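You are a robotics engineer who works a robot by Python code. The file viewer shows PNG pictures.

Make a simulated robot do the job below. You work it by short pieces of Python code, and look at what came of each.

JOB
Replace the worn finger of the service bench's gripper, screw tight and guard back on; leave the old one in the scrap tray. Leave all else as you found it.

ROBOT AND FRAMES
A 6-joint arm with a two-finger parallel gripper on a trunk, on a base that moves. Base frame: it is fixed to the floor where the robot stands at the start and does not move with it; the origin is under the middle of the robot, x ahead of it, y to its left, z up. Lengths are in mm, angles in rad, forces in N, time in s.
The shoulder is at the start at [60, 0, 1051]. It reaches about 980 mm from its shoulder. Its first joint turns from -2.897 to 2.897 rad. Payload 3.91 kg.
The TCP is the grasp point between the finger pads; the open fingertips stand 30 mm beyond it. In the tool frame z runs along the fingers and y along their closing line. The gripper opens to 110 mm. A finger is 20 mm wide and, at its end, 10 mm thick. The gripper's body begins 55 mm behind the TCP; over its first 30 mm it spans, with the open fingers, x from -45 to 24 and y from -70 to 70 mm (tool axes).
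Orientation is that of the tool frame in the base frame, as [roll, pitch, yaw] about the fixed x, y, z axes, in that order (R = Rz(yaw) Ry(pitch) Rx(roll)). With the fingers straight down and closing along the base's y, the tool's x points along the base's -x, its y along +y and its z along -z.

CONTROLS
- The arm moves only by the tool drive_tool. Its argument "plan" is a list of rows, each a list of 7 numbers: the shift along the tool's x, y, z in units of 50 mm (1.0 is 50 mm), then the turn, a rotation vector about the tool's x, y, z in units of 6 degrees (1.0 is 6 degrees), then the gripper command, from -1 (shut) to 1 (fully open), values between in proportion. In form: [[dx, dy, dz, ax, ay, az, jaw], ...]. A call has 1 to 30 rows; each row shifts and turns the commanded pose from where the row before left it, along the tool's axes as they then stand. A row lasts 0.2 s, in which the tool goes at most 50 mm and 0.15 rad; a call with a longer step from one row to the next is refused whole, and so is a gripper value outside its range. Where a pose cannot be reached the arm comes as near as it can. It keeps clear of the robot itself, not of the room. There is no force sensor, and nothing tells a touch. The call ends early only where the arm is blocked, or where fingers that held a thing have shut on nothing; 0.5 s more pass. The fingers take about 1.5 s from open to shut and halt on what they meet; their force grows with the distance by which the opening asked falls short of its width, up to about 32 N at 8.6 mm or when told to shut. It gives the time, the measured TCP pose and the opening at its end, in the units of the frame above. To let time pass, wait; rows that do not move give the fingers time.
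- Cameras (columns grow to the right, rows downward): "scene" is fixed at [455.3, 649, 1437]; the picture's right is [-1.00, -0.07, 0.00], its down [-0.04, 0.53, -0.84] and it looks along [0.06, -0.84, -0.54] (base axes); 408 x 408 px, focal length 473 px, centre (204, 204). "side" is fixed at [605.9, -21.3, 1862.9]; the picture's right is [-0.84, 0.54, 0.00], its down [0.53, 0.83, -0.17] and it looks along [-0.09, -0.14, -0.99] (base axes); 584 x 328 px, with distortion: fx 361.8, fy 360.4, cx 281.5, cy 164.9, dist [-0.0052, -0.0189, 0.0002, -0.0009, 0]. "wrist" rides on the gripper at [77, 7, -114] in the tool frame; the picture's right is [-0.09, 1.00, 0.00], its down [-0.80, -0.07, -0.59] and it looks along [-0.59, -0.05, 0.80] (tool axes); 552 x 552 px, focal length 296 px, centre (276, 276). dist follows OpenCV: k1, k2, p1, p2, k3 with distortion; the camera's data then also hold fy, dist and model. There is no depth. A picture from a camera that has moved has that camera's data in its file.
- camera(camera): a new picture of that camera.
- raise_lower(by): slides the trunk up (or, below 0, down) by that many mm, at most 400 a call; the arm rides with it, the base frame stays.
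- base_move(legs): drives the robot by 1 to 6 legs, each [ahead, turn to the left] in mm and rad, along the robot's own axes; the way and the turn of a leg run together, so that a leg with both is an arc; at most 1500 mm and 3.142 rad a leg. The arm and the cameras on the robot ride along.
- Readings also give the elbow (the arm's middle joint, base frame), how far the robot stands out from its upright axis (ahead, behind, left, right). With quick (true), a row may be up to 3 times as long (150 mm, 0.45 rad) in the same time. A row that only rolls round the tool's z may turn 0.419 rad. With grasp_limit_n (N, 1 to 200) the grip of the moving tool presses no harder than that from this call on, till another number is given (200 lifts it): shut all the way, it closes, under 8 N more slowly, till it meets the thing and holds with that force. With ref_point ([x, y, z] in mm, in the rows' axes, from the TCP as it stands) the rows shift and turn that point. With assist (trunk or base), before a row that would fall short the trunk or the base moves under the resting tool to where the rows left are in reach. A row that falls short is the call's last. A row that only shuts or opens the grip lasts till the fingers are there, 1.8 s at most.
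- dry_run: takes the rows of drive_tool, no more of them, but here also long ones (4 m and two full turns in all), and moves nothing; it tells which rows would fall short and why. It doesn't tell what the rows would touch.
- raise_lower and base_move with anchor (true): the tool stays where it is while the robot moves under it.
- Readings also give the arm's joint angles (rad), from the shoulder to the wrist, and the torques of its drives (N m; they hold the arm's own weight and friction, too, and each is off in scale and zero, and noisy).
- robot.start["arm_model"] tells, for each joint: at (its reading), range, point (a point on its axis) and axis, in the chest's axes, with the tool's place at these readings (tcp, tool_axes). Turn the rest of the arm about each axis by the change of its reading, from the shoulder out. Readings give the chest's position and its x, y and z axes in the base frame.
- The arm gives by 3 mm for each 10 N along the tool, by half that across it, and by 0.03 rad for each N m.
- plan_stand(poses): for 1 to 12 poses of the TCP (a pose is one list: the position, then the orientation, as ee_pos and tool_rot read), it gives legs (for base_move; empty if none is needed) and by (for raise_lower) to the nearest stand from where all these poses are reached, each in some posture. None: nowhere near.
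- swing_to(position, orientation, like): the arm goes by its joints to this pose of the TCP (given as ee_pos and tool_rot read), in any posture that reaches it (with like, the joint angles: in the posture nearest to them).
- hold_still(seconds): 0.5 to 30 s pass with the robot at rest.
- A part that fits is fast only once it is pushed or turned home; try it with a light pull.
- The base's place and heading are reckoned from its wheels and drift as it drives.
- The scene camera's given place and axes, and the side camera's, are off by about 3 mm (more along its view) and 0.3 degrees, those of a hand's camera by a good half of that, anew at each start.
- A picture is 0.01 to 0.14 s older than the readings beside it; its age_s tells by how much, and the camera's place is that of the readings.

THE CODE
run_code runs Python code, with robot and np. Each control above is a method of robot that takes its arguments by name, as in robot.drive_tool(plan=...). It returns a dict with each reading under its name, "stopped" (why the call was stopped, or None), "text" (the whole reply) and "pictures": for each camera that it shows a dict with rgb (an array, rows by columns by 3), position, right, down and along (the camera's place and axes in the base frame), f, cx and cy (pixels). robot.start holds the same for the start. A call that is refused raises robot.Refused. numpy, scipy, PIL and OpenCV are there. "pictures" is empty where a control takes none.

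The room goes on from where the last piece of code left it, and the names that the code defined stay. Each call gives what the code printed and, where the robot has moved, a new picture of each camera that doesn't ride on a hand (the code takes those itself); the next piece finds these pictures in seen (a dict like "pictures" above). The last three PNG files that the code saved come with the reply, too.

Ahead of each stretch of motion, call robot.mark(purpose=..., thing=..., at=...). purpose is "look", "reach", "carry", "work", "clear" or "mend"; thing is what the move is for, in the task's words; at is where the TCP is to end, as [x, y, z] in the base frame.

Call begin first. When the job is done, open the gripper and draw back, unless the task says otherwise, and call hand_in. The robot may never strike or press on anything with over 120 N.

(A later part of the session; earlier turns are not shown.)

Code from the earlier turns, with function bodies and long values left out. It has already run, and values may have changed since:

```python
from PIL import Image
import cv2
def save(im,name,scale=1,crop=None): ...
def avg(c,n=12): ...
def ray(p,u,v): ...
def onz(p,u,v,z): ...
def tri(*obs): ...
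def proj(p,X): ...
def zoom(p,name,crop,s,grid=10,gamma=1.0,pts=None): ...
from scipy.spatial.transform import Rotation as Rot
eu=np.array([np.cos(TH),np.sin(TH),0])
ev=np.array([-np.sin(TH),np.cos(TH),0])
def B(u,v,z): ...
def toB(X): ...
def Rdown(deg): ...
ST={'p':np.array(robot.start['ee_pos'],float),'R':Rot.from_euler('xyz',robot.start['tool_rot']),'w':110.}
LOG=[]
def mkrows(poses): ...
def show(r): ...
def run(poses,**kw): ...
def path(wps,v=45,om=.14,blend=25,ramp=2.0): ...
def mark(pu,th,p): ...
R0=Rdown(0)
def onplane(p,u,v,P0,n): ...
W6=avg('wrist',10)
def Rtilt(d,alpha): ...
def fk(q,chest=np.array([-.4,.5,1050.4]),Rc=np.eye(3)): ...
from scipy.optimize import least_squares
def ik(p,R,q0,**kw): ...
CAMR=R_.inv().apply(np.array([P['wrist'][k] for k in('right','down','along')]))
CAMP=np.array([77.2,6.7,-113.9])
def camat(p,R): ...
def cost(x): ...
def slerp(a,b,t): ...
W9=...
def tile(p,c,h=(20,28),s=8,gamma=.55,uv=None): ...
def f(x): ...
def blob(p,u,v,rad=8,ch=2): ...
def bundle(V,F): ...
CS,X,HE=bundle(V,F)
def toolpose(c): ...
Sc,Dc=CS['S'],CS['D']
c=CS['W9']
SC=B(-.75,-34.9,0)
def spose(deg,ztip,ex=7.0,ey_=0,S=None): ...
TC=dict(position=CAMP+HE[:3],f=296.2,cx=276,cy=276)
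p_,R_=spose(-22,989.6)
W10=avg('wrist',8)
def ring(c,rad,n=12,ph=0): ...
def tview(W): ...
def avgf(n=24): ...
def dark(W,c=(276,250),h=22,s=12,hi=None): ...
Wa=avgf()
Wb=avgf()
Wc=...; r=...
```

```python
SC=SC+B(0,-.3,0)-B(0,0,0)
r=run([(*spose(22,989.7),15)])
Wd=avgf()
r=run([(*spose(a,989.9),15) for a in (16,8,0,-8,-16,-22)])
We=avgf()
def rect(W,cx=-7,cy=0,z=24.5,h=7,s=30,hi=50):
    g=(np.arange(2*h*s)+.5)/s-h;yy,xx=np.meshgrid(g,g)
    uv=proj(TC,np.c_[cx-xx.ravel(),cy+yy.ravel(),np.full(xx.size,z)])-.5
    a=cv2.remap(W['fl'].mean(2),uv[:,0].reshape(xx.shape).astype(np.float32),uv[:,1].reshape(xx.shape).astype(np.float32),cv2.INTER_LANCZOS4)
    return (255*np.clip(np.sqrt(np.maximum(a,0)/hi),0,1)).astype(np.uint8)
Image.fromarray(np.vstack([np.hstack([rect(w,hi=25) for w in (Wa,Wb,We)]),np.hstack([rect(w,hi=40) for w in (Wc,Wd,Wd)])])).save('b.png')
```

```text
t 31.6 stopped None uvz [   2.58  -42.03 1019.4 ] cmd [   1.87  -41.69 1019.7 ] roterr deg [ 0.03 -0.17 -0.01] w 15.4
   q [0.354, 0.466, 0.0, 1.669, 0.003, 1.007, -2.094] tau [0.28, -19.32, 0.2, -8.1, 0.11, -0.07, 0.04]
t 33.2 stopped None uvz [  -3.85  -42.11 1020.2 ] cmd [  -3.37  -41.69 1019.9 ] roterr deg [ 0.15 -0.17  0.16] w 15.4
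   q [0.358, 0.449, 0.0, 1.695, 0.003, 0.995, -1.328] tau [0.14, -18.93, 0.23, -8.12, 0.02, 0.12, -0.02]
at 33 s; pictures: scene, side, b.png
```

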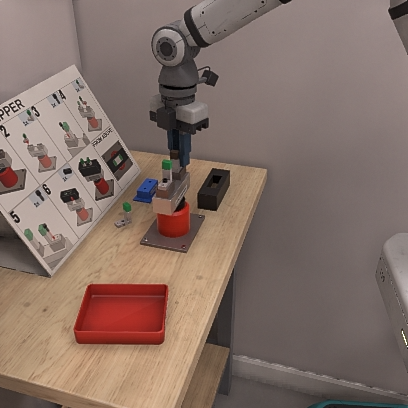

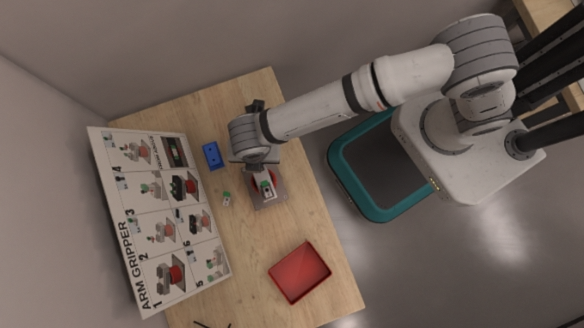

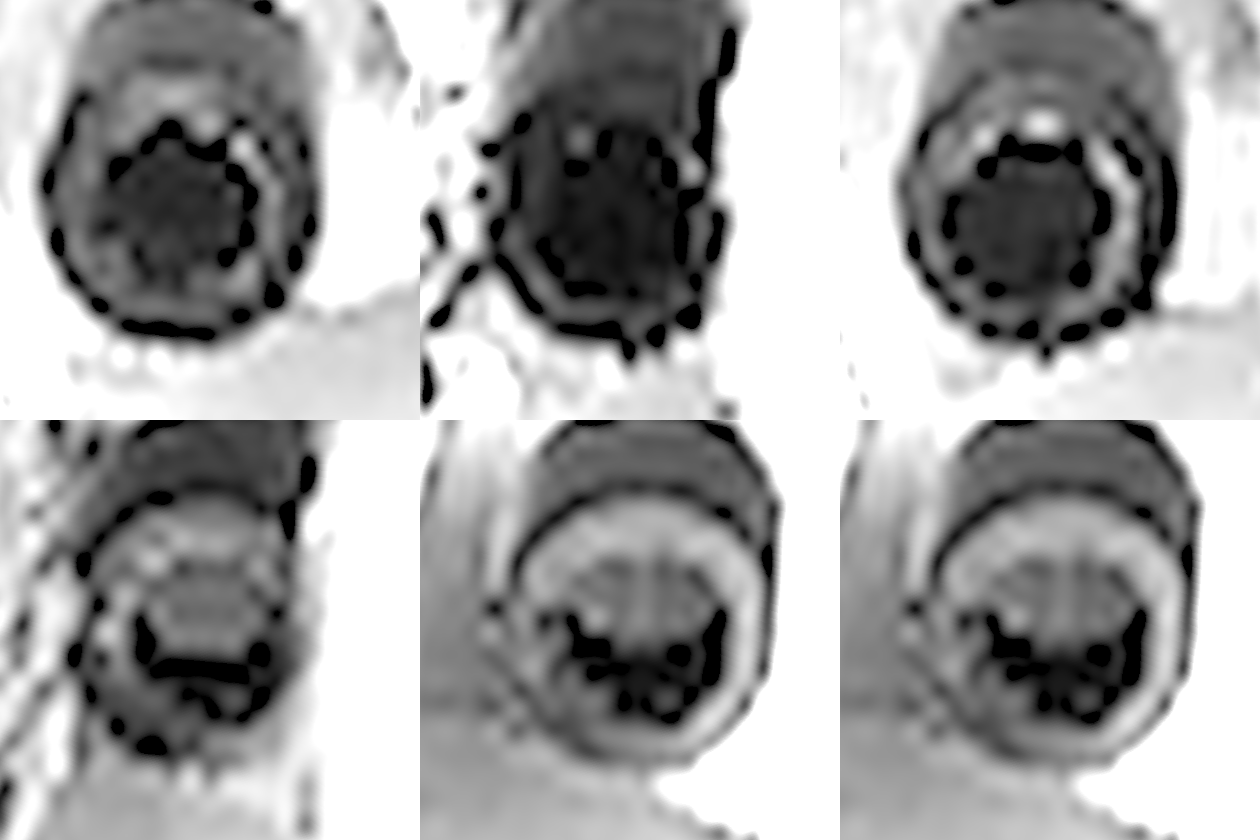

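```python
def runref(poses,ref,quiet=False,**kw):
    ref=np.array(ref,float);p,R=ST['p']+ST['R'].apply(ref),ST['R'];rows=[]
    for q,Q,w in poses:
        q=q+Q.apply(ref);d=R.inv().apply(q-p)/50;a=np.degrees((R.inv()*Q).as_rotvec())/6
        rows.append([round(float(x),6) for x in (*d,*a,np.clip(w/55-1,-1,1))]);p,R=q,Q
    r=robot.drive_tool(plan=rows,ref_point=[float(x) for x in ref],**kw)
    ST['p'],ST['R'],ST['w']=np.array(poses[-1][0],float),poses[-1][1],poses[-1][2]
    LOG.append(r); show(r)
    if r['stopped']:
        print(r['text']); ST['p']=np.array(r['ee_pos'],float); ST['R']=Rot.from_euler('xyz',r['tool_rot']); raise RuntimeError('stopped')
    return r
def stroke(a0,a1,z0,z1,wo=13.5):
    fr=(.2,.5,.8,1,1)
    ps=[(*spose(a0,z0),0)]+[(*spose(a0+(a1-a0)*f,z0+(z1-z0)*f),0) for f in fr]+[(*spose(a1,z1),wo)]
    return ps+[(*spose(a1+(a0-a1)*f,z1),wo) for f in fr[:-1]]
SEQ=[Wa,We]
for i in range(4):
    r=runref(stroke(-22,24,989.9,989.9,15),[-7,0,0]);SEQ.append(avgf())
Image.fromarray(np.vstack([np.hstack([rect(w,hi=30,h=8,s=26) for w in SEQ[i:i+3]]) for i in(0,3)])).save('b.png')
zoom(tview(SEQ[-1]),'a.png',(225,200,325,300),10,gamma=.5,pts=ring([-7,0,25],4.65))
```

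```text
t 36.8 stopped None uvz [  -3.54  -41.63 1020.  ] cmd [  -3.37  -41.69 1019.9 ] roterr deg [ 0.03 -0.11  0.33] w 14.6
   q [0.356, 0.452, 0.0, 1.691, 0.003, 0.997, -1.323] tau [-0.2, -18.93, 0.12, -8.32, 0.1, 0.0, -0.03]
t 40.1 stopped None uvz [  -3.48  -41.92 1019.7 ] cmd [  -3.37  -41.69 1019.9 ] roterr deg [-0.15 -0.34  0.1 ] w 14.6
   q [0.358, 0.452, 0.0, 1.691, 0.007, 0.998, -1.33] tau [0.17, -19.15, 0.18, -8.22, 0.0, 0.0, -0.02]
t 43.5 stopped None uvz [  -3.91  -40.89 1019.4 ] cmd [  -3.37  -41.69 1019.9 ] roterr deg [-0.21 -0.23  0.16] w 15.3
   q [0.354, 0.452, 0.0, 1.691, 0.002, 1.0, -1.325] tau [-0.32, -18.73, 0.13, -8.48, 0.01, 0.1, -0.04]
t 46.8 stopped None uvz [  -3.45  -41.61 1019.2 ] cmd [  -3.37  -41.69 1019.9 ] roterr deg [-0.15 -0.23  0.1 ] w 15.2
   q [0.358, 0.452, 0.0, 1.689, 0.007, 1.0, -1.328] tau [-0.33, -19.29, 0.16, -8.04, 0.0, 0.01, -0.06]
at 47 s; pictures: scene, side, b.png, a.png
```

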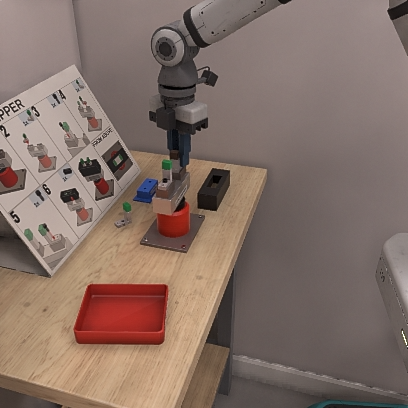

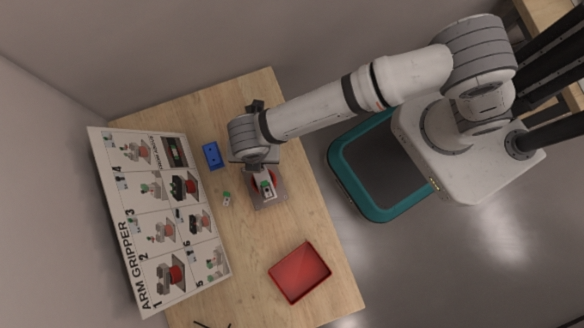

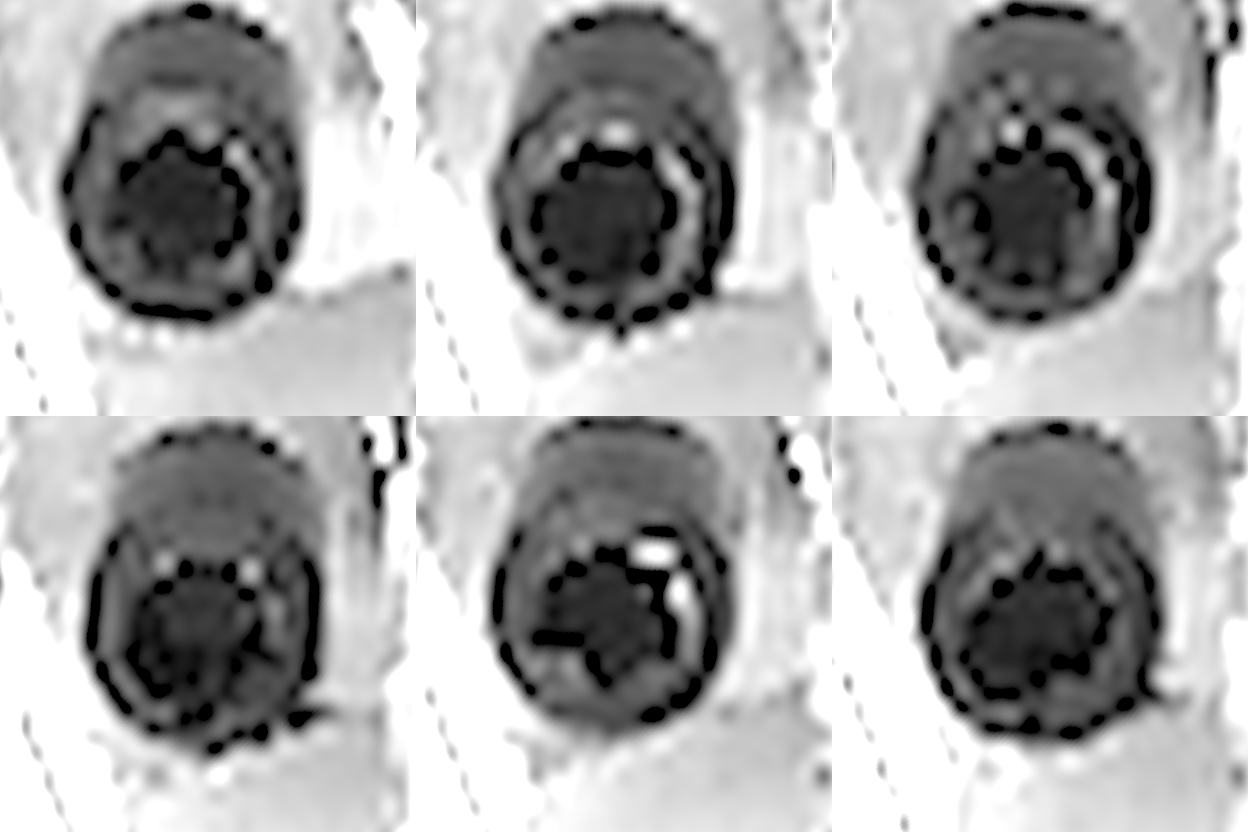

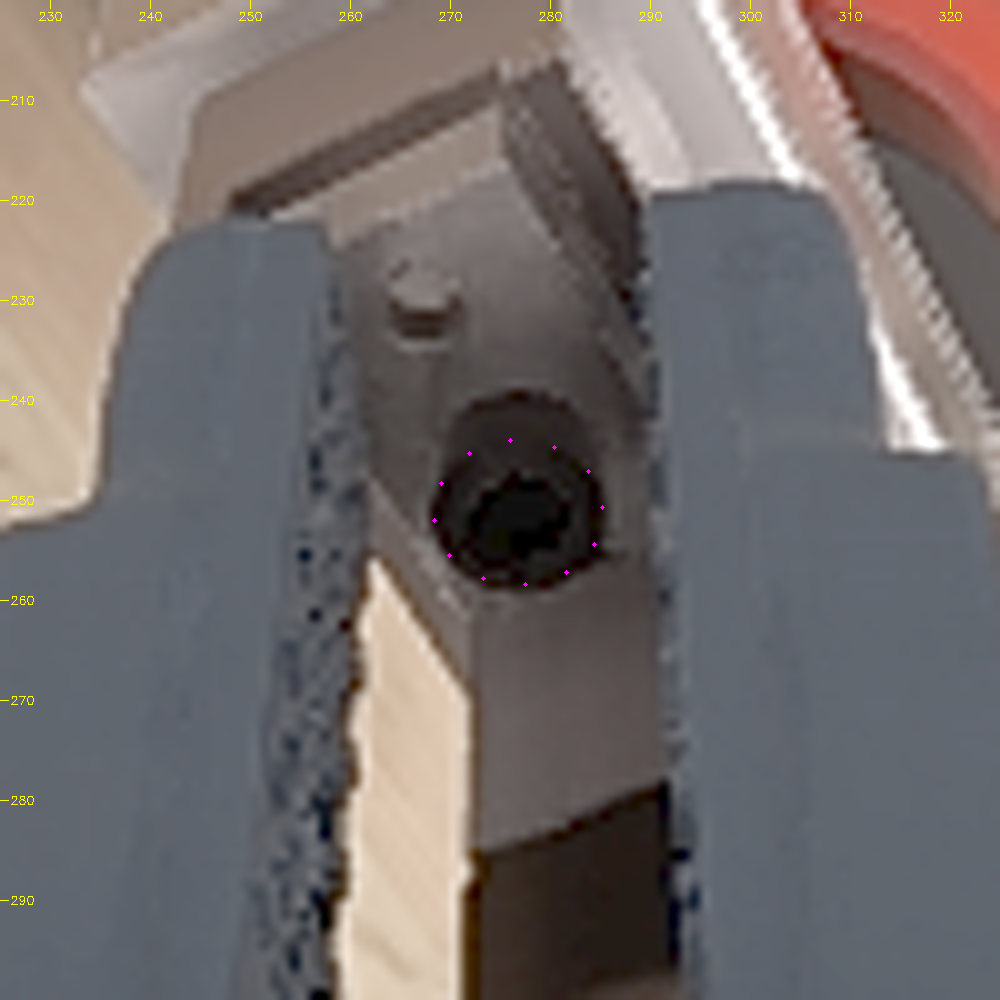

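```python
from scipy.ndimage import map_coordinates, gaussian_filter
def gray(W): return (W['fl'] if 'fl' in W else W['rgb'].astype(np.float32)).mean(2)
def shift(A,Bm,box,mask=None):
    a=gaussian_filter(np.sqrt(np.maximum(gray(A),0)),.8);b=gaussian_filter(np.sqrt(np.maximum(gray(Bm),0)),.8)
    a=a-gaussian_filter(a,3);b=b-gaussian_filter(b,3)
    yy,xx=np.mgrid[box[1]:box[3],box[0]:box[2]]
    return least_squares(lambda s:(map_coordinates(b,[yy+s[1],xx+s[0]],order=3)*s[2]-a[yy,xx]).ravel(),[0.5,0.1,1]).x[:2]
def harm(W,c,z=24.5,rr=(2.2,3.1)):
    a=np.sqrt(np.maximum(gray(W),0)+1);th=np.arange(72)*np.pi/36;acc=0
    for rad in np.linspace(*rr,5):
        uv=proj(TC,np.c_[c[0]+rad*np.sin(th),c[1]+rad*np.cos(th),np.full(72,z)])-.5
        acc=acc+map_coordinates(a,[uv[:,1],uv[:,0]],order=3)
    h=[-(acc*np.exp(1j*k*th)).mean()/5 for k in (5,6,7)];return round(np.degrees(np.angle(h[1]))/6%60,1),np.abs(h)
for w in SEQ:
    s1=shift(Wa,w,(245,190,290,216));s2=shift(Wa,w,(264,247,287,263));s3=shift(Wa,w,(263,265,288,305));s4=shift(Wa,w,(266,235,285,244))
    c=onz(TC,275+s2[0],251.6+s2[1],24.5);print('jaw',s1,'head',s2,'near edge',s4,'upright',s3,harm(w,c))
print('Wd',harm(Wd,(-7.0,.1)),'Wc',harm(Wc,(-7,0)))
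print('W9',harm(W9,onz(TC,280.2,241.7,41.5),41.5),'W6',harm(W6,onz(TC,276.1,199,83.5),83.5))
ims=[cv2.resize((255*np.clip(np.sqrt(np.maximum(gray(w)[222:266,259:293],0)/50),0,1)).astype(np.uint8),None,fx=11,fy=11,interpolation=cv2.INTER_NEAREST) for w in SEQ+[Wc,Wd]]
Image.fromarray(np.vstack([np.hstack(ims[:4]),np.hstack(ims[4:])])).save('a.png')
```

```text
jaw [0. 0.] head [0. 0.] near edge [0. 0.] upright [-0.  0.] (np.float64(30.1), array([0.06, 0.02, 0.11]))
jaw [0.95 0.16] head [1.18 0.15] near edge [0.91 0.14] upright [1.16 0.23] (np.float64(57.7), array([0.1 , 0.21, 0.11]))
jaw [ 1.11 -0.42] head [ 1.1  -0.22] near edge [ 0.74 -0.3 ] upright [ 1.39 -0.21] (np.float64(15.5), array([0.08, 0.03, 0.09]))
jaw [1.49 0.02] head [1.65 0.3 ] near edge [1.19 0.2 ] upright [2.25 0.84] (np.float64(31.4), array([0.04, 0.07, 0.04]))
jaw [ 0.77 -0.75] head [ 0.94 -0.52] near edge [ 0.53 -0.56] upright [ 1.65 -0.38] (np.float64(28.6), array([0.13, 0.31, 0.14]))
jaw [ 1.74 -0.25] head [1.99 0.  ] near edge [ 1.47 -0.04] upright [2.67 0.25] (np.float64(15.3), array([0.04, 0.02, 0.1 ]))
Wd (np.float64(47.6), array([0.09, 0.07, 0.08])) Wc (np.float64(18.5), array([0.06, 0.06, 0.04]))
W9 (np.float64(58.8), array([0.1 , 0.25, 0.11])) W6 (np.float64(3.7), array([0.16, 0.2 , 0.12]))
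at 47 s; pictures: a.png
```

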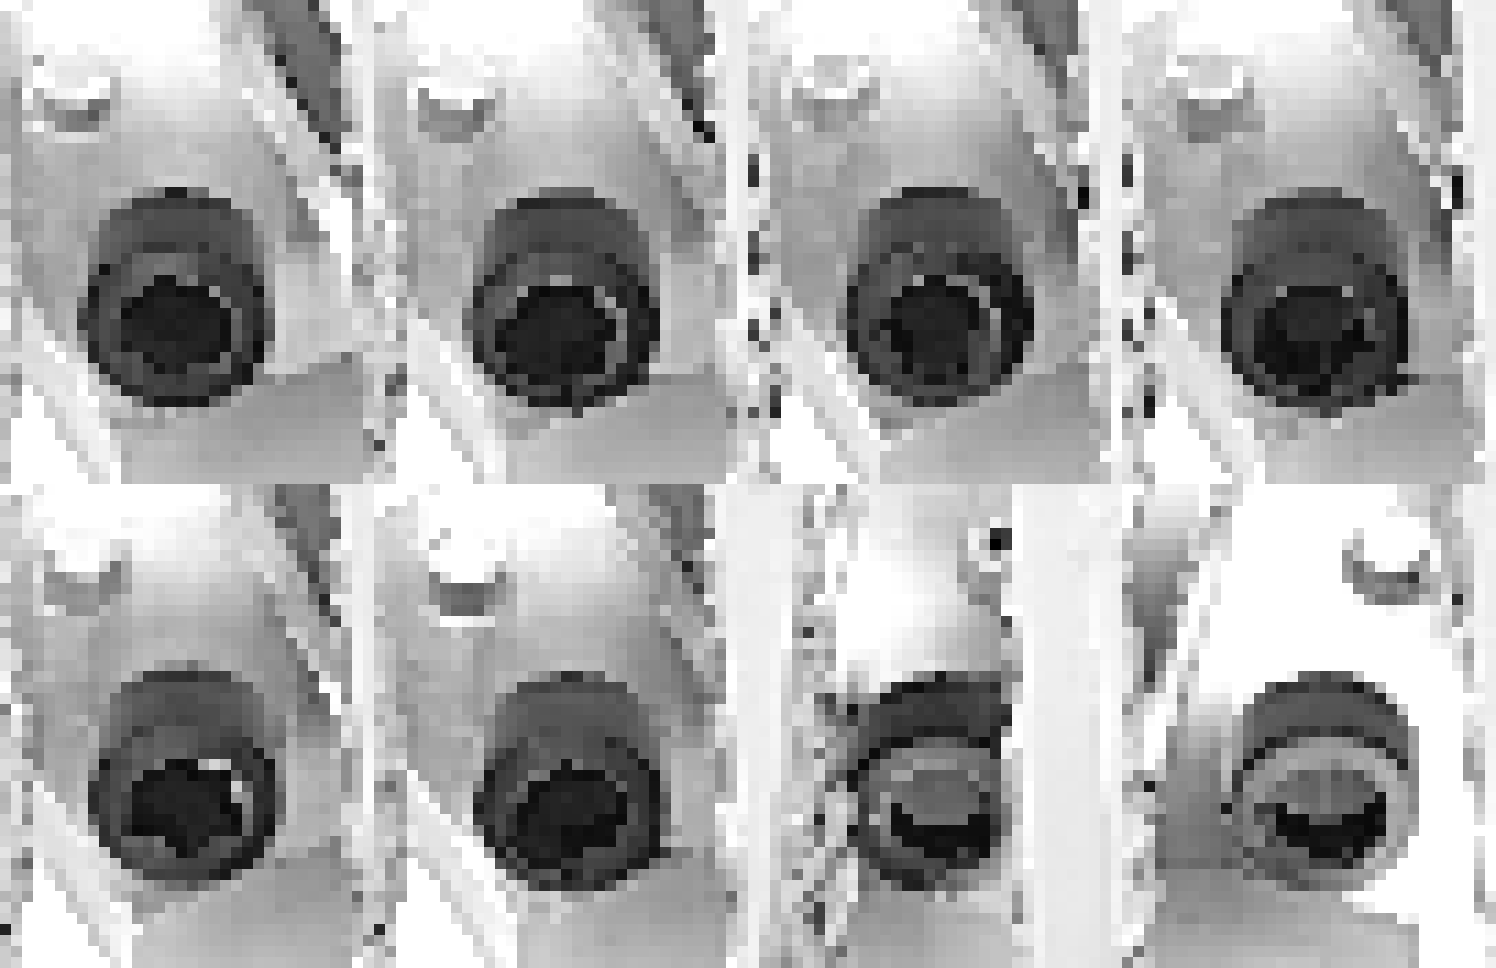

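```python
ps=[(*spose(-22,989.9),0)]+[(*spose(a,z),0) for a,z in [(-16,990.3),(-8,991.2),(-2,992.2),(0,992.9)]]
r=runref(ps,[-7,0,0]);Wf=avgf(12)
zoom(tview(Wf),'a.png',(225,190,325,300),10,gamma=.5,pts=ring([-7,0,25],4.65))
print(toB(Wf['position']))
```

```text
t 48.6 stopped None uvz [  -1.04  -42.31 1020.9 ] cmd [  -0.75  -42.2  1022.9 ] roterr deg [-0.26 -0.17  0.1 ] w 8.7
   q [0.356, 0.459, 0.0, 1.677, 0.003, 1.009, -1.71] tau [-0.43, -22.44, 0.16, -11.54, -0.03, -0.11, 0.03]
[  -6.24 -119.22 1133.6 ]
at 49 s; pictures: scene, side, a.png
```

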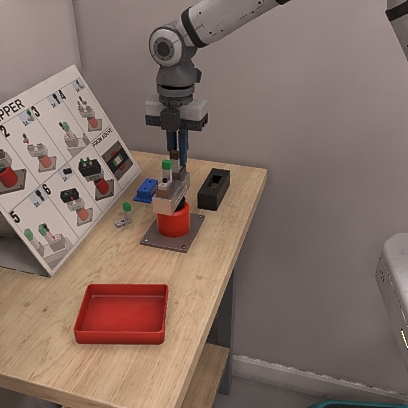

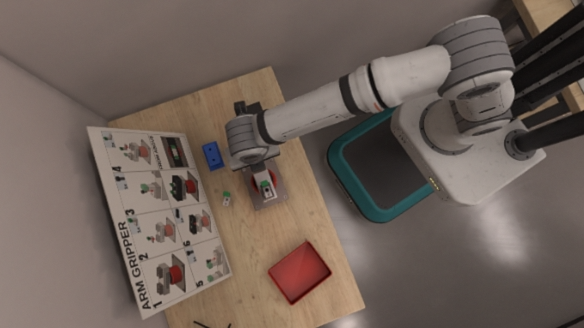

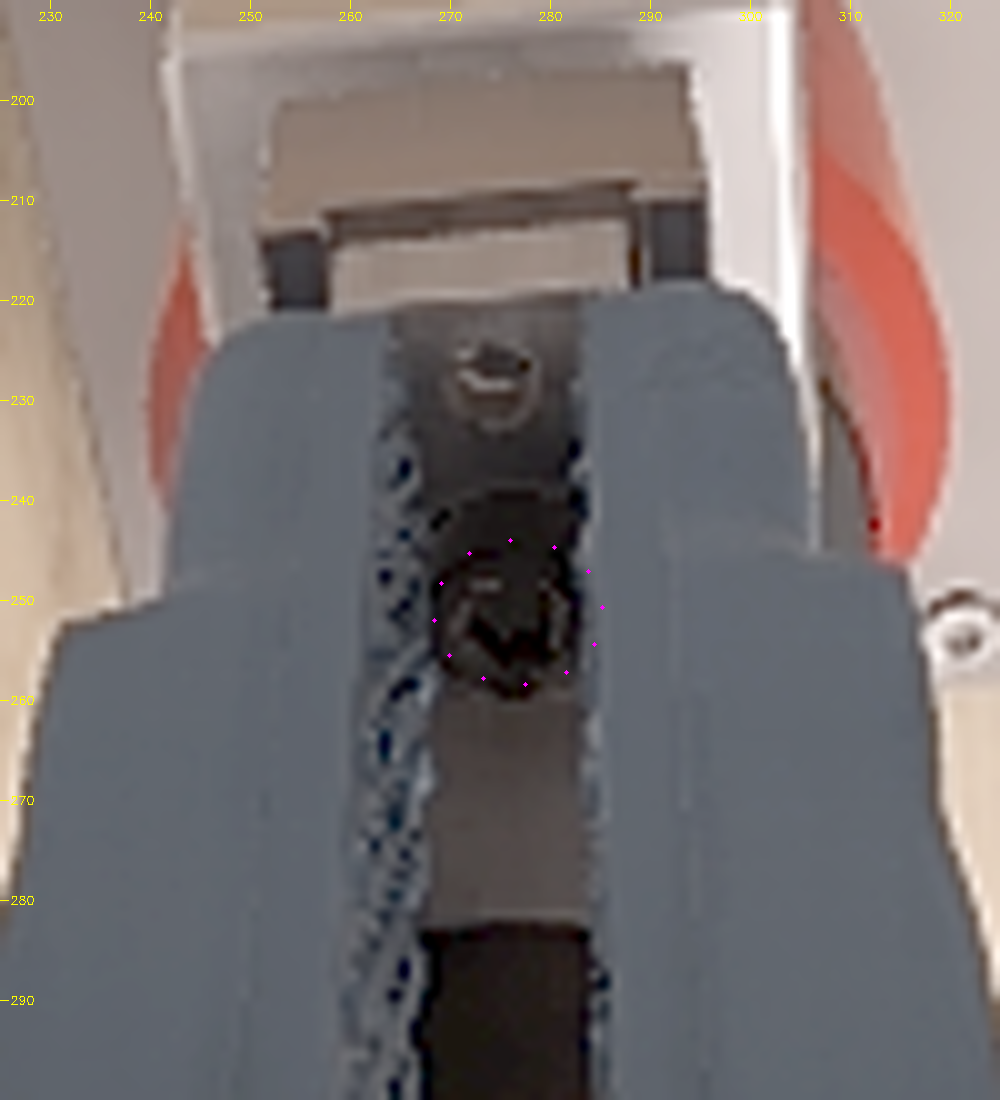

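```python
EX=7.3
def sp(a,z): return spose(a,z,EX)
def restroke(a_end,a_start,zg,zp,wo=14.5):
    fr=(.15,.5,.85,1)
    ps=[(*sp(a_end,zg+.3),0),(*sp(a_end,zg+.3),wo)]+[(*sp(a_end+(a_start-a_end)*f,zg+.3*(1-f)),wo) for f in fr]+[(*sp(a_start,zg),0)]
    return ps+[(*sp(a_start+(a_end-a_start)*f,zg+(zp-zg)*f),0) for f in fr]
r=runref([(*sp(a,992.3),0) for a in (8,20,26)],[-EX,0,0])
HOLD=[avgf(8)];NS=6
for i in range(7):
    if r['joint torques'][3]>-9.2: print('free?');break
    r=runref(restroke(26,-26,990.0,992.4),[-EX,0,0]);HOLD.append(avgf(8));NS+=1
    print(NS,'jaw',shift(HOLD[0],HOLD[-1],(255,185,310,214)),'head',shift(HOLD[0],HOLD[-1],(270,235,282,263)))
Image.fromarray(np.hstack([tile(w,(276,235),(32,45),9,.5) for w in (HOLD[0],HOLD[-1])])).save('a.png')
```

```text
t 49.6 stopped None uvz [   2.04  -42.35 1019.5 ] cmd [   2.45  -41.76 1022.3 ] roterr deg [-0.15 -0.11 -0.14] w 8.7
   q [0.353, 0.466, 0.0, 1.669, 0.002, 1.009, -2.166] tau [-0.52, -22.87, 0.27, -12.46, -0.12, -0.42, 0.0]
Traceback (most recent call last):
  File "code32", line 12, in <module>
    r=runref(restroke(26,-26,990.0,992.4),[-EX,0,0]);HOLD.append(avgf(8));NS+=1
  File "code29", line 7, in runref
    r=robot.drive_tool(plan=rows,ref_point=[float(x) for x in ref],**kw)
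Refused: row 4 steps farther than a row can; nothing moved
at 50 s; pictures: scene, side
```

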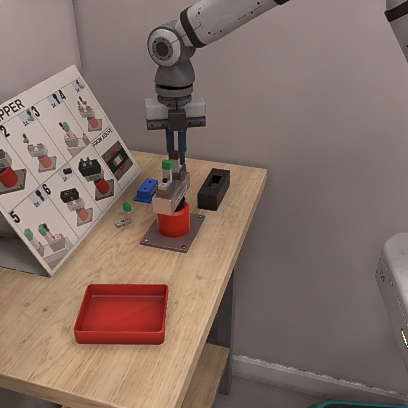

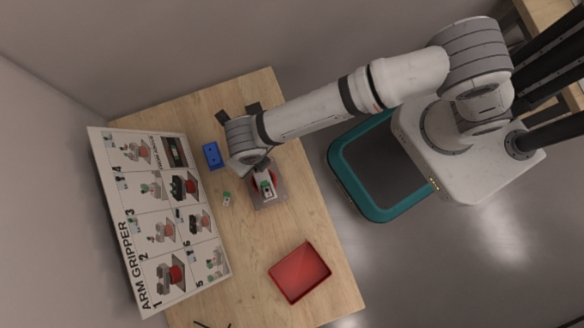

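```python
def restroke(a_end,a_start,zg,zp,wo=14.5):
    fr=(.15,.5,.85,1)
    ps=[(ST['p'],ST['R'],wo)]+[(*sp(a_end+(a_start-a_end)*f,zg),wo) for f in fr]+[(*sp(a_start,zg),0)]
    return ps+[(*sp(a_start+(a_end-a_start)*f,zp),0) for f in fr]
for i in range(7):
    if r['joint torques'][3]>-9.1: print('free?');break
    r=runref(restroke(26,-26,990.0,991.8),[-EX,0,0]);HOLD.append(avgf(8));NS+=1
    print(NS,'jaw',shift(HOLD[0],HOLD[-1],(255,185,310,214)),'head',shift(HOLD[0],HOLD[-1],(270,235,282,263)))
Image.fromarray(np.hstack([tile(w,(276,235),(32,45),9,.5) for w in (HOLD[0],HOLD[-1])])).save('a.png')
```

```text
Traceback (most recent call last):
  File "code33", line 8, in <module>
    r=runref(restroke(26,-26,990.0,991.8),[-EX,0,0]);HOLD.append(avgf(8));NS+=1
  File "code29", line 7, in runref
    r=robot.drive_tool(plan=rows,ref_point=[float(x) for x in ref],**kw)
Refused: row 3 steps farther than a row can; nothing moved
at 50 s; pictures: scene, side
```

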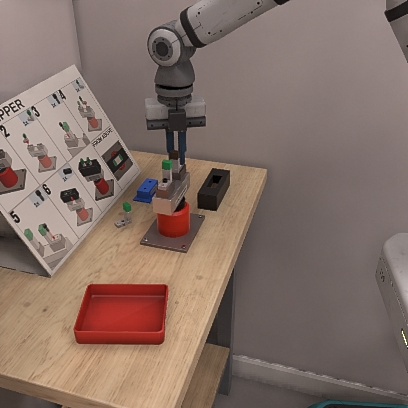

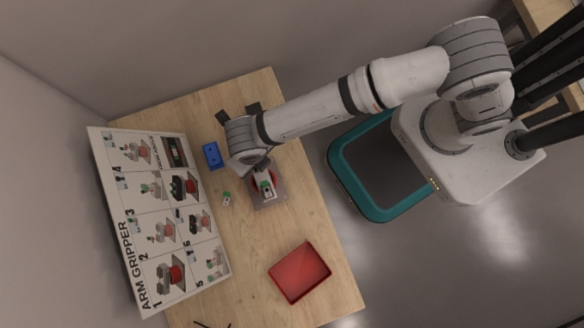

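```python
def restroke(a_end,a_start,zg,zp,wo=14.5):
    fr=(.24,.5,.76,1);z0=ST['p'][2]-30
    ps=[(ST['p'],ST['R'],wo)]+[(*sp(a_end+(a_start-a_end)*f,z0+(zg-z0)*f),wo) for f in fr]+[(*sp(a_start,zg),0)]
    return ps+[(*sp(a_start+(a_end-a_start)*f,zg+(zp-zg)*f),0) for f in fr]
for i in range(7):
    if r['joint torques'][3]>-9.1: print('free?');break
    r=runref(restroke(26,-26,990.0,992.0),[-EX,0,0]);HOLD.append(avgf(8));NS+=1
    print(NS,'jaw',shift(HOLD[0],HOLD[-1],(255,185,310,214)),'head',shift(HOLD[0],HOLD[-1],(270,235,282,263)))
Image.fromarray(np.hstack([tile(w,(276,235),(32,45),9,.5) for w in (HOLD[0],HOLD[-1])])).save('a.png')
```

```text
t 53.3 stopped None uvz [   2.08  -42.54 1019.8 ] cmd [   2.45  -41.76 1022.  ] roterr deg [-0.03 -0.11 -0.02] w 8.7
   q [0.353, 0.464, 0.0, 1.669, 0.0, 1.011, -2.162] tau [-2.04, -21.12, 0.17, -10.27, 0.45, 0.03, 0.01]
7 jaw [-0.04  0.21] head [0.07 0.31]
t 56.6 stopped None uvz [   1.92  -42.27 1019.9 ] cmd [   2.45  -41.76 1022.  ] roterr deg [ 0.03 -0.   -0.08] w 8.7
   q [0.353, 0.463, 0.0, 1.67, 0.002, 1.005, -2.164] tau [-0.12, -21.12, 0.25, -10.56, 0.18, -0.01, -0.02]
8 jaw [ 0.11 -0.2 ] head [-0.19 -0.14]
t 59.9 stopped None uvz [   2.2   -42.62 1019.4 ] cmd [   2.45  -41.76 1022.  ] roterr deg [-0.15 -0.23 -0.08] w 8.7
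   q [0.354, 0.466, 0.0, 1.669, 0.002, 1.011, -2.164] tau [0.52, -21.55, 0.33, -9.62, -0.43, 0.32, 0.02]
9 jaw [-0.03  0.48] head [-0.01  0.86]
t 63.5 stopped None uvz [   2.2   -42.62 1019.3 ] cmd [   2.45  -41.76 1022.  ] roterr deg [-0.09 -0.23 -0.25] w 8.7
   q [0.354, 0.466, 0.0, 1.669, 0.002, 1.009, -2.168] tau [-0.44, -21.14, 0.19, -11.2, -0.1, -0.3, -0.01]
10 jaw [0.14 0.69] head [0.06 1.09]
t 67.0 stopped None uvz [   2.25  -41.89 1020.  ] cmd [   2.45  -41.76 1022.  ] roterr deg [ 0.02 -0.11 -0.14] w 8.3
   q [0.354, 0.464, 0.0, 1.669, 0.002, 1.009, -2.164] tau [1.01, -21.55, 0.16, -9.53, -0.19, 0.23, -0.03]
11 jaw [0.05 1.42] head [0.01 1.59]
t 70.5 stopped None uvz [   2.18  -41.6  1020.2 ] cmd [   2.45  -41.76 1022.  ] roterr deg [-0.09  0.   -0.14] w 8.3
   q [0.354, 0.466, 0.0, 1.667, -0.002, 1.011, -2.164] tau [-0.3, -21.0, 0.25, -10.57, -0.06, -0.13, 0.03]
12 jaw [0.08 0.86] head [-0.02  1.16]
t 74.1 stopped None uvz [   3.56  -41.81 1020.4 ] cmd [   2.45  -41.76 1022.  ] roterr deg [ 0.15 -0.12 -0.43] w 8.5
   q [0.354, 0.464, 0.0, 1.669, 0.005, 1.009, -2.173] tau [1.89, -21.31, 0.26, -10.11, -0.37, -0.38, 0.0]
13 jaw [0.24 0.03] head [0.25 0.3 ]
at 74 s; pictures: scene, side, a.png
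```

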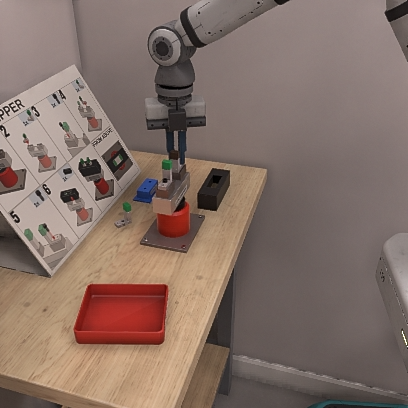

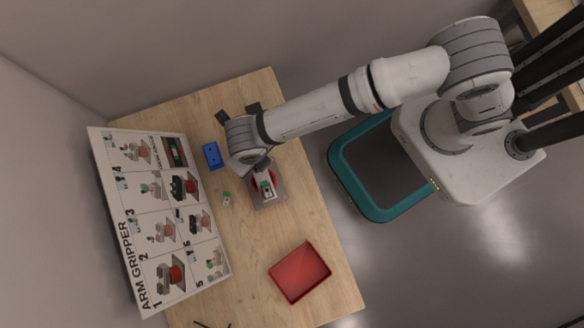

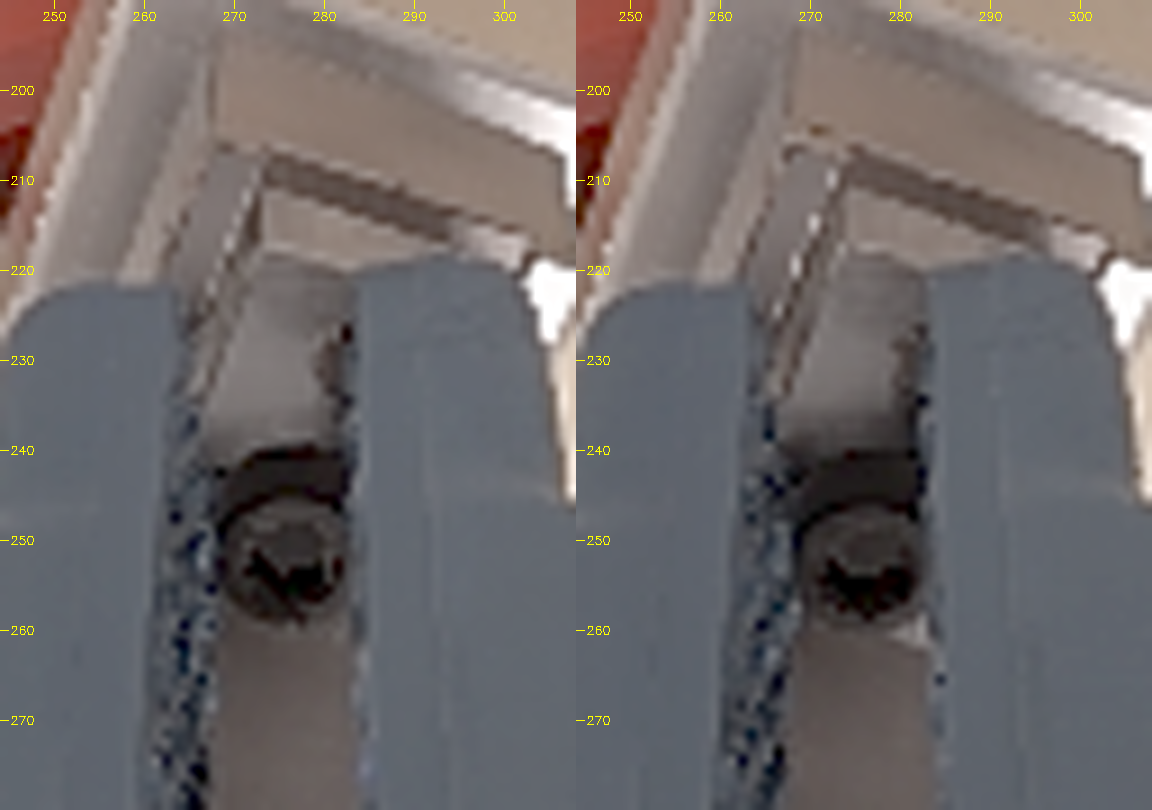

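```python
b0=B(166,0,853);bt=tri((Sc,75,64.5),(Dc,86.5,126))[0];print(toB(bt),toB(onz(CS['W7'],332,149,853)))
b0=B(toB(onz(CS['W7'],332,149,853))[0],0,853);up=B(toB(bt)[0],0,toB(bt)[2])-b0;up/=np.linalg.norm(up);nb=np.cross(ev,up)
def board(c,uv,h=25,s=12):
    o=onplane(c,*uv,b0,nb);g=(np.arange(2*h*s)+.5)/s-h;xx,yy=np.meshgrid(g,g)
    q=proj(c,o-xx.reshape(-1,1)*ev-yy.reshape(-1,1)*up)-.5
    return cv2.remap((255*(c['rgb']/255)**.6).astype(np.uint8),q[:,0].reshape(xx.shape).astype(np.float32),q[:,1].reshape(xx.shape).astype(np.float32),cv2.INTER_CUBIC)
Image.fromarray(np.hstack([board(CS['W2'],(19,366),20,15),board(CS['W7'],(362,55),50,6)])).save('a.png')
Image.fromarray(np.hstack([tile(w,(276,250),(11,18),9,.45) for w in HOLD])).save('b.png')
```

```text
[ 313.63 -216.61 1113.9 ] [164.4  201.81 853.  ]
at 74 s; pictures: a.png, b.png
```

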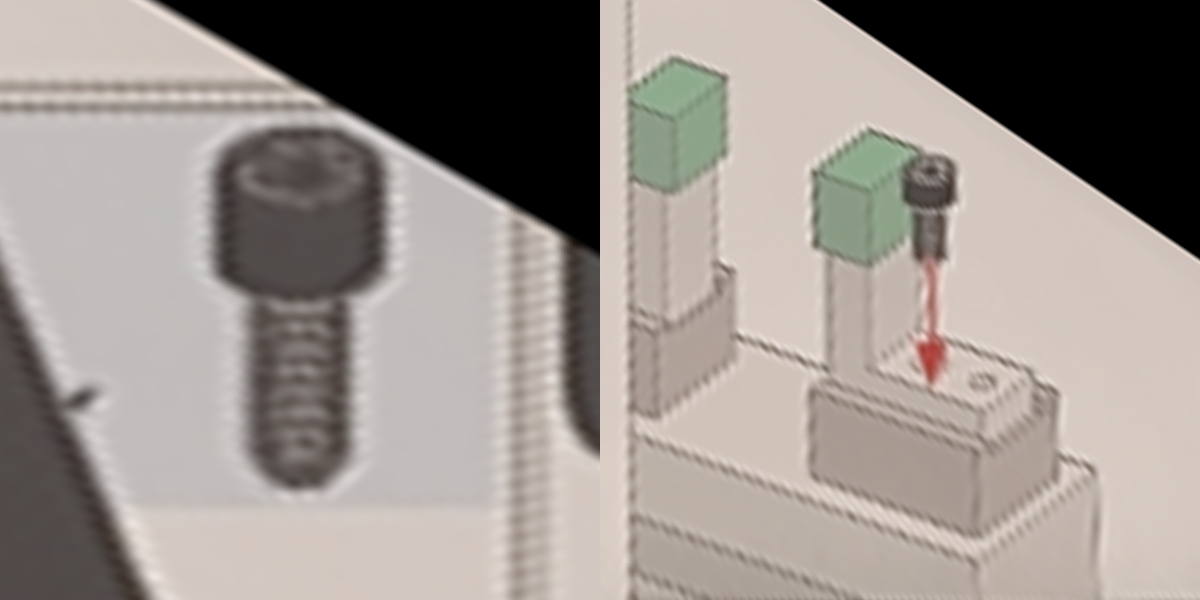

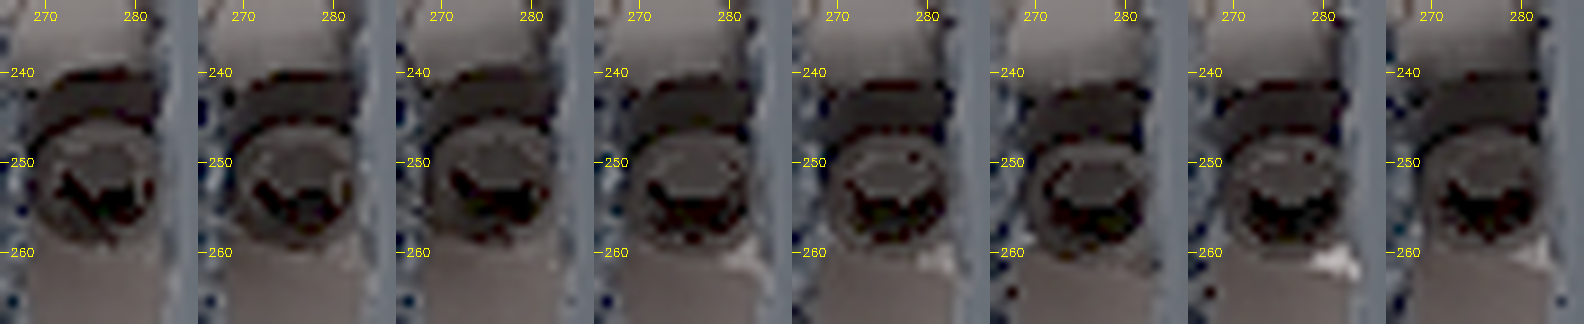

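```python
WO=30;HC=WO/2-4.35
def hp(deg,hx,hy,z): return (*spose(deg,z,-hx,-hy),WO)
def rollcycle(deg,z,sg,press=1.5,L=7.5,dz=0,side=1):
    """sg=+1: head runs from +L to -L along the pad"""
    a=sg*L;pr=side*(HC+press);fr=side*(HC-2.4)
    return [hp(deg,0,fr,z),hp(deg,a,fr,z),hp(deg,a,pr,z),hp(deg,a*.55,pr,z+dz*.2),hp(deg,-a*.45,pr,z+dz*.7),hp(deg,-a,pr,z+dz),hp(deg,-a,fr,z+dz)]
mark('work','screw of the worn finger',hp(35,-7.5,HC-2.4,991)[0])
r=run([(ST['p'],ST['R'],WO),hp(31,-7.5,4,991.2),hp(35,-7.5,HC-2.4,990.8)])
RO=[avgf(8)];zt=990.8
for k in range(2):
    ps=[]
    for i in range(2): ps+=rollcycle(35,zt,1,dz=.35);zt+=.35
    r=run(ps);RO.append(avgf(8))
Image.fromarray(np.hstack([tile(w,(292,240),(30,48),9,.5) for w in RO])).save('a.png')
```

```text
t 75.5 stopped None uvz [  10.25  -37.78 1021.3 ] cmd [  10.31  -36.61 1020.8 ] roterr deg [-0.02 -0.17  0.04] w 29.7
   q [0.344, 0.48, 0.0, 1.641, 0.003, 1.023, -2.309] tau [-0.17, -19.19, 0.27, -8.16, -0.01, -0.02, 0.0]
t 78.7 stopped None uvz [  10.39  -37.95 1021.2 ] cmd [  10.31  -36.61 1021.5 ] roterr deg [-0.02 -0.29  0.15] w 29.7
   q [0.344, 0.482, 0.0, 1.639, 0.003, 1.025, -2.309] tau [-0.04, -19.58, 0.2, -8.26, 0.05, -0.07, -0.02]
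t 81.9 stopped None uvz [  10.58  -37.4  1022.6 ] cmd [  10.31  -36.61 1022.2 ] roterr deg [-0.02 -0.29  0.15] w 29.7
   q [0.346, 0.48, 0.0, 1.639, 0.003, 1.026, -2.309] tau [-0.11, -19.54, 0.29, -8.17, 0.1, -0.08, -0.04]
at 82 s; pictures: scene, side, a.png
```

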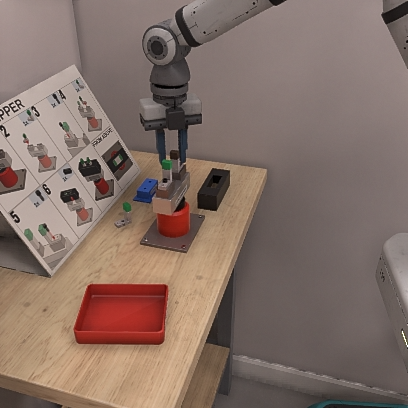

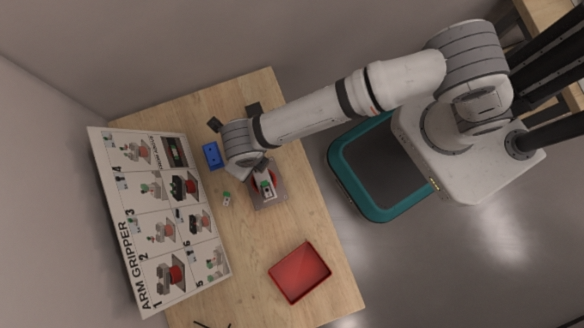

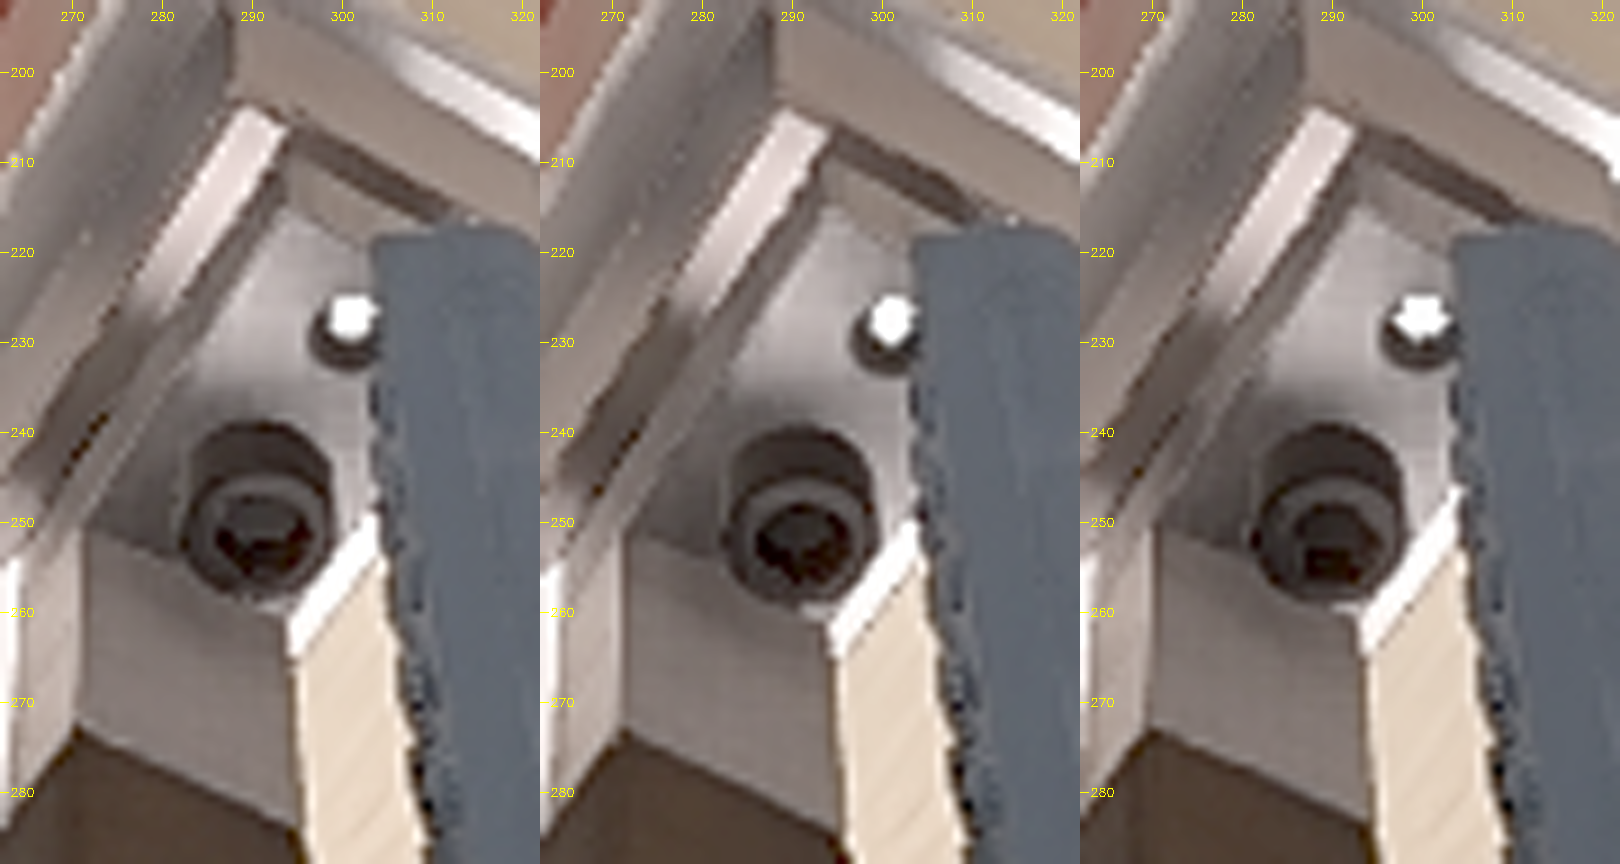

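```python
def rise(w,ref=None):
    ref=RO[0] if ref is None else ref
    a=shift(ref,w,(275,190,308,214));b=shift(ref,w,(281,237,300,261));return a,b,round((b[1]-a[1])/.95,2)
for w in RO: print(rise(w))
print(onz(TC,290.7,251.6,25),onz(TC,289.5,252,25.5),'nominal hy',HC-2.4)
print(proj(TC,[[-7.5,8,25],[-7.5,8,24]]))
```

```text
(array([0., 0.]), array([0., 0.]), np.float64(0.0))
(array([0.06, 0.34]), array([0.08, 0.57]), np.float64(0.24))
(array([-1.16,  0.03]), array([-1.05,  0.37]), np.float64(0.36))
[-7.8   7.56 25.  ] [-8.31  6.89 25.5 ] nominal hy 8.25
[[291.46 251.06]
 [291.53 252.03]]
at 82 s; pictures: none, as the robot has not moved
```

```python
HC=WO/2-4.35+1.1
def jac(q):
    p,R=fk(q);J=[]
    for i in range(7):
        d=np.array(q,float);d[i]+=1e-4;p2,R2=fk(d);J.append(((p2+R2.apply([0,0,27]))-(p+R.apply([0,0,27])))/1e-4/1000)
    return np.array(J)
def force(r,r0):
    J=jac(r['joint angles']);d=np.array(r['joint torques'])-np.array(r0['joint torques']);w=1/np.array([.3,.35,1,.15,.07,.08,10])
    F=np.linalg.lstsq(J*w[:,None],d*w,rcond=None)[0];return np.array([F@eu,F@ev,F[2]]).round(1)
rfree=r
ps=rollcycle(35,991.5,1,press=1.8,dz=.35)+rollcycle(35,991.85,1,press=1.8,dz=.35)
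r=run(ps[:-1]);print('force on screw uvz',force(r,rfree));Wp=avgf(8)
r=run(ps[-1:]);RO.append(avgf(8));print(rise(RO[-1]))
Image.fromarray(np.hstack([tile(w,(292,240),(30,48),9,.5) for w in (RO[0],Wp,RO[-1])])).save('a.png')
```

```text
t 84.7 stopped None uvz [  12.22  -34.17 1022.7 ] cmd [  14.65  -33.57 1022.2 ] roterr deg [-0.26 -0.46 -0.19] w 30.6
   q [0.337, 0.485, 0.0, 1.628, 0.003, 1.037, -2.307] tau [-1.65, -19.46, 0.15, -11.31, 0.57, -1.35, -0.02]
force on screw uvz [6.4 1.7 1.2]
t 85.4 stopped None uvz [  11.18  -35.94 1022.7 ] cmd [  11.21  -35.98 1022.2 ] roterr deg [ 0.09 -0.29 -0.19] w 29.6
   q [0.342, 0.478, 0.0, 1.637, 0.005, 1.028, -2.314] tau [0.24, -19.55, 0.16, -8.14, 0.11, -0.03, -0.03]
(array([ 1.93, -1.83]), array([ 1.67, -1.32]), np.float64(0.54))
at 85 s; pictures: scene, side, a.png
```

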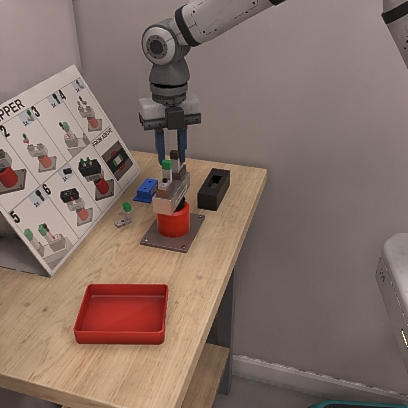

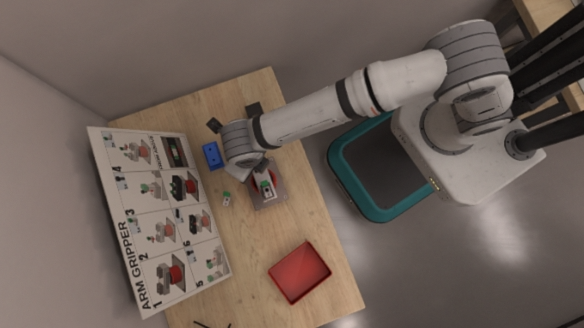

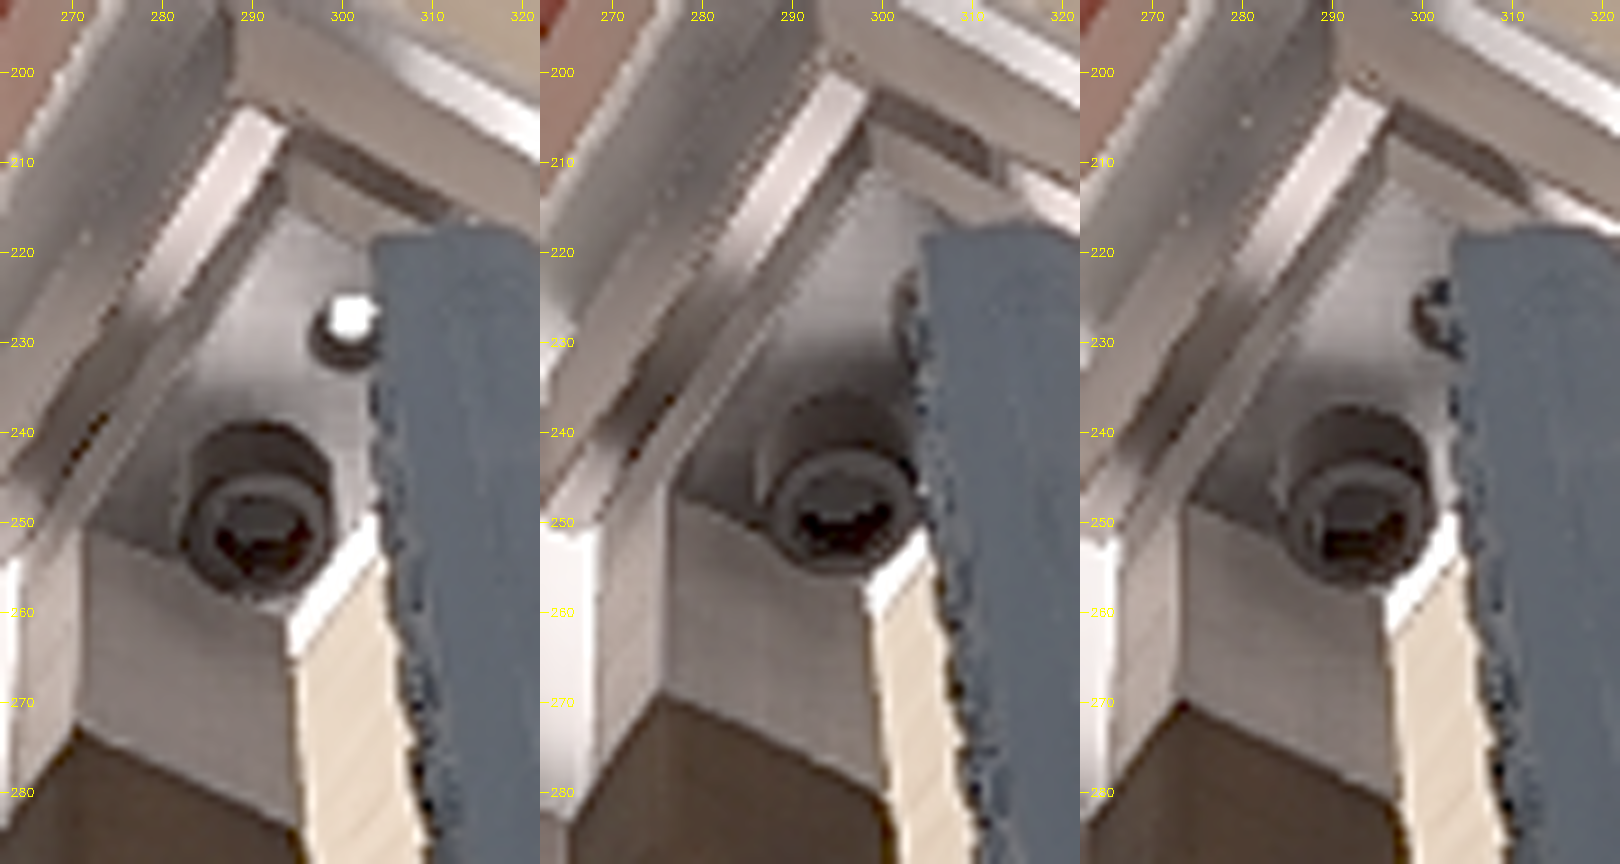

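```python
JL=B(10.9,-53.5,983.7)
def headz(W,deg,cuv,huv,J=JL):
    R=Rdown(deg);c=dict(TC);c['position']=np.array([0,0,W['position'][2]]);c['right'],c['down'],c['along']=R.apply([TC['right'],TC['down'],TC['along']])
    c['position']=c['position']+J-onz(c,*cuv,J[2])
    return toB(onplane(c,*huv,B(-.75,-34.9,0),R.apply([1,0,0])))
Image.fromarray(np.hstack([tile(w,c,(22,36),12,.5) for w,c in ((Wd,(274,230)),(HOLD[-1],(274,230)),(RO[-1],(290,230)))])).save('a.png')
print(headz(Wc,22,(265.3,206.3),(276.6,251.7)),headz(RO[-1],35,(291.5,201.5),(292.7,250)),headz(RO[0],35,(289.5,203.5),(290.7,251.6)))
```

```text
[ -1.09 -35.04 995.82] [ -0.67 -34.85 998.46] [ -0.69 -34.86 997.69]
at 85 s; pictures: a.png
```

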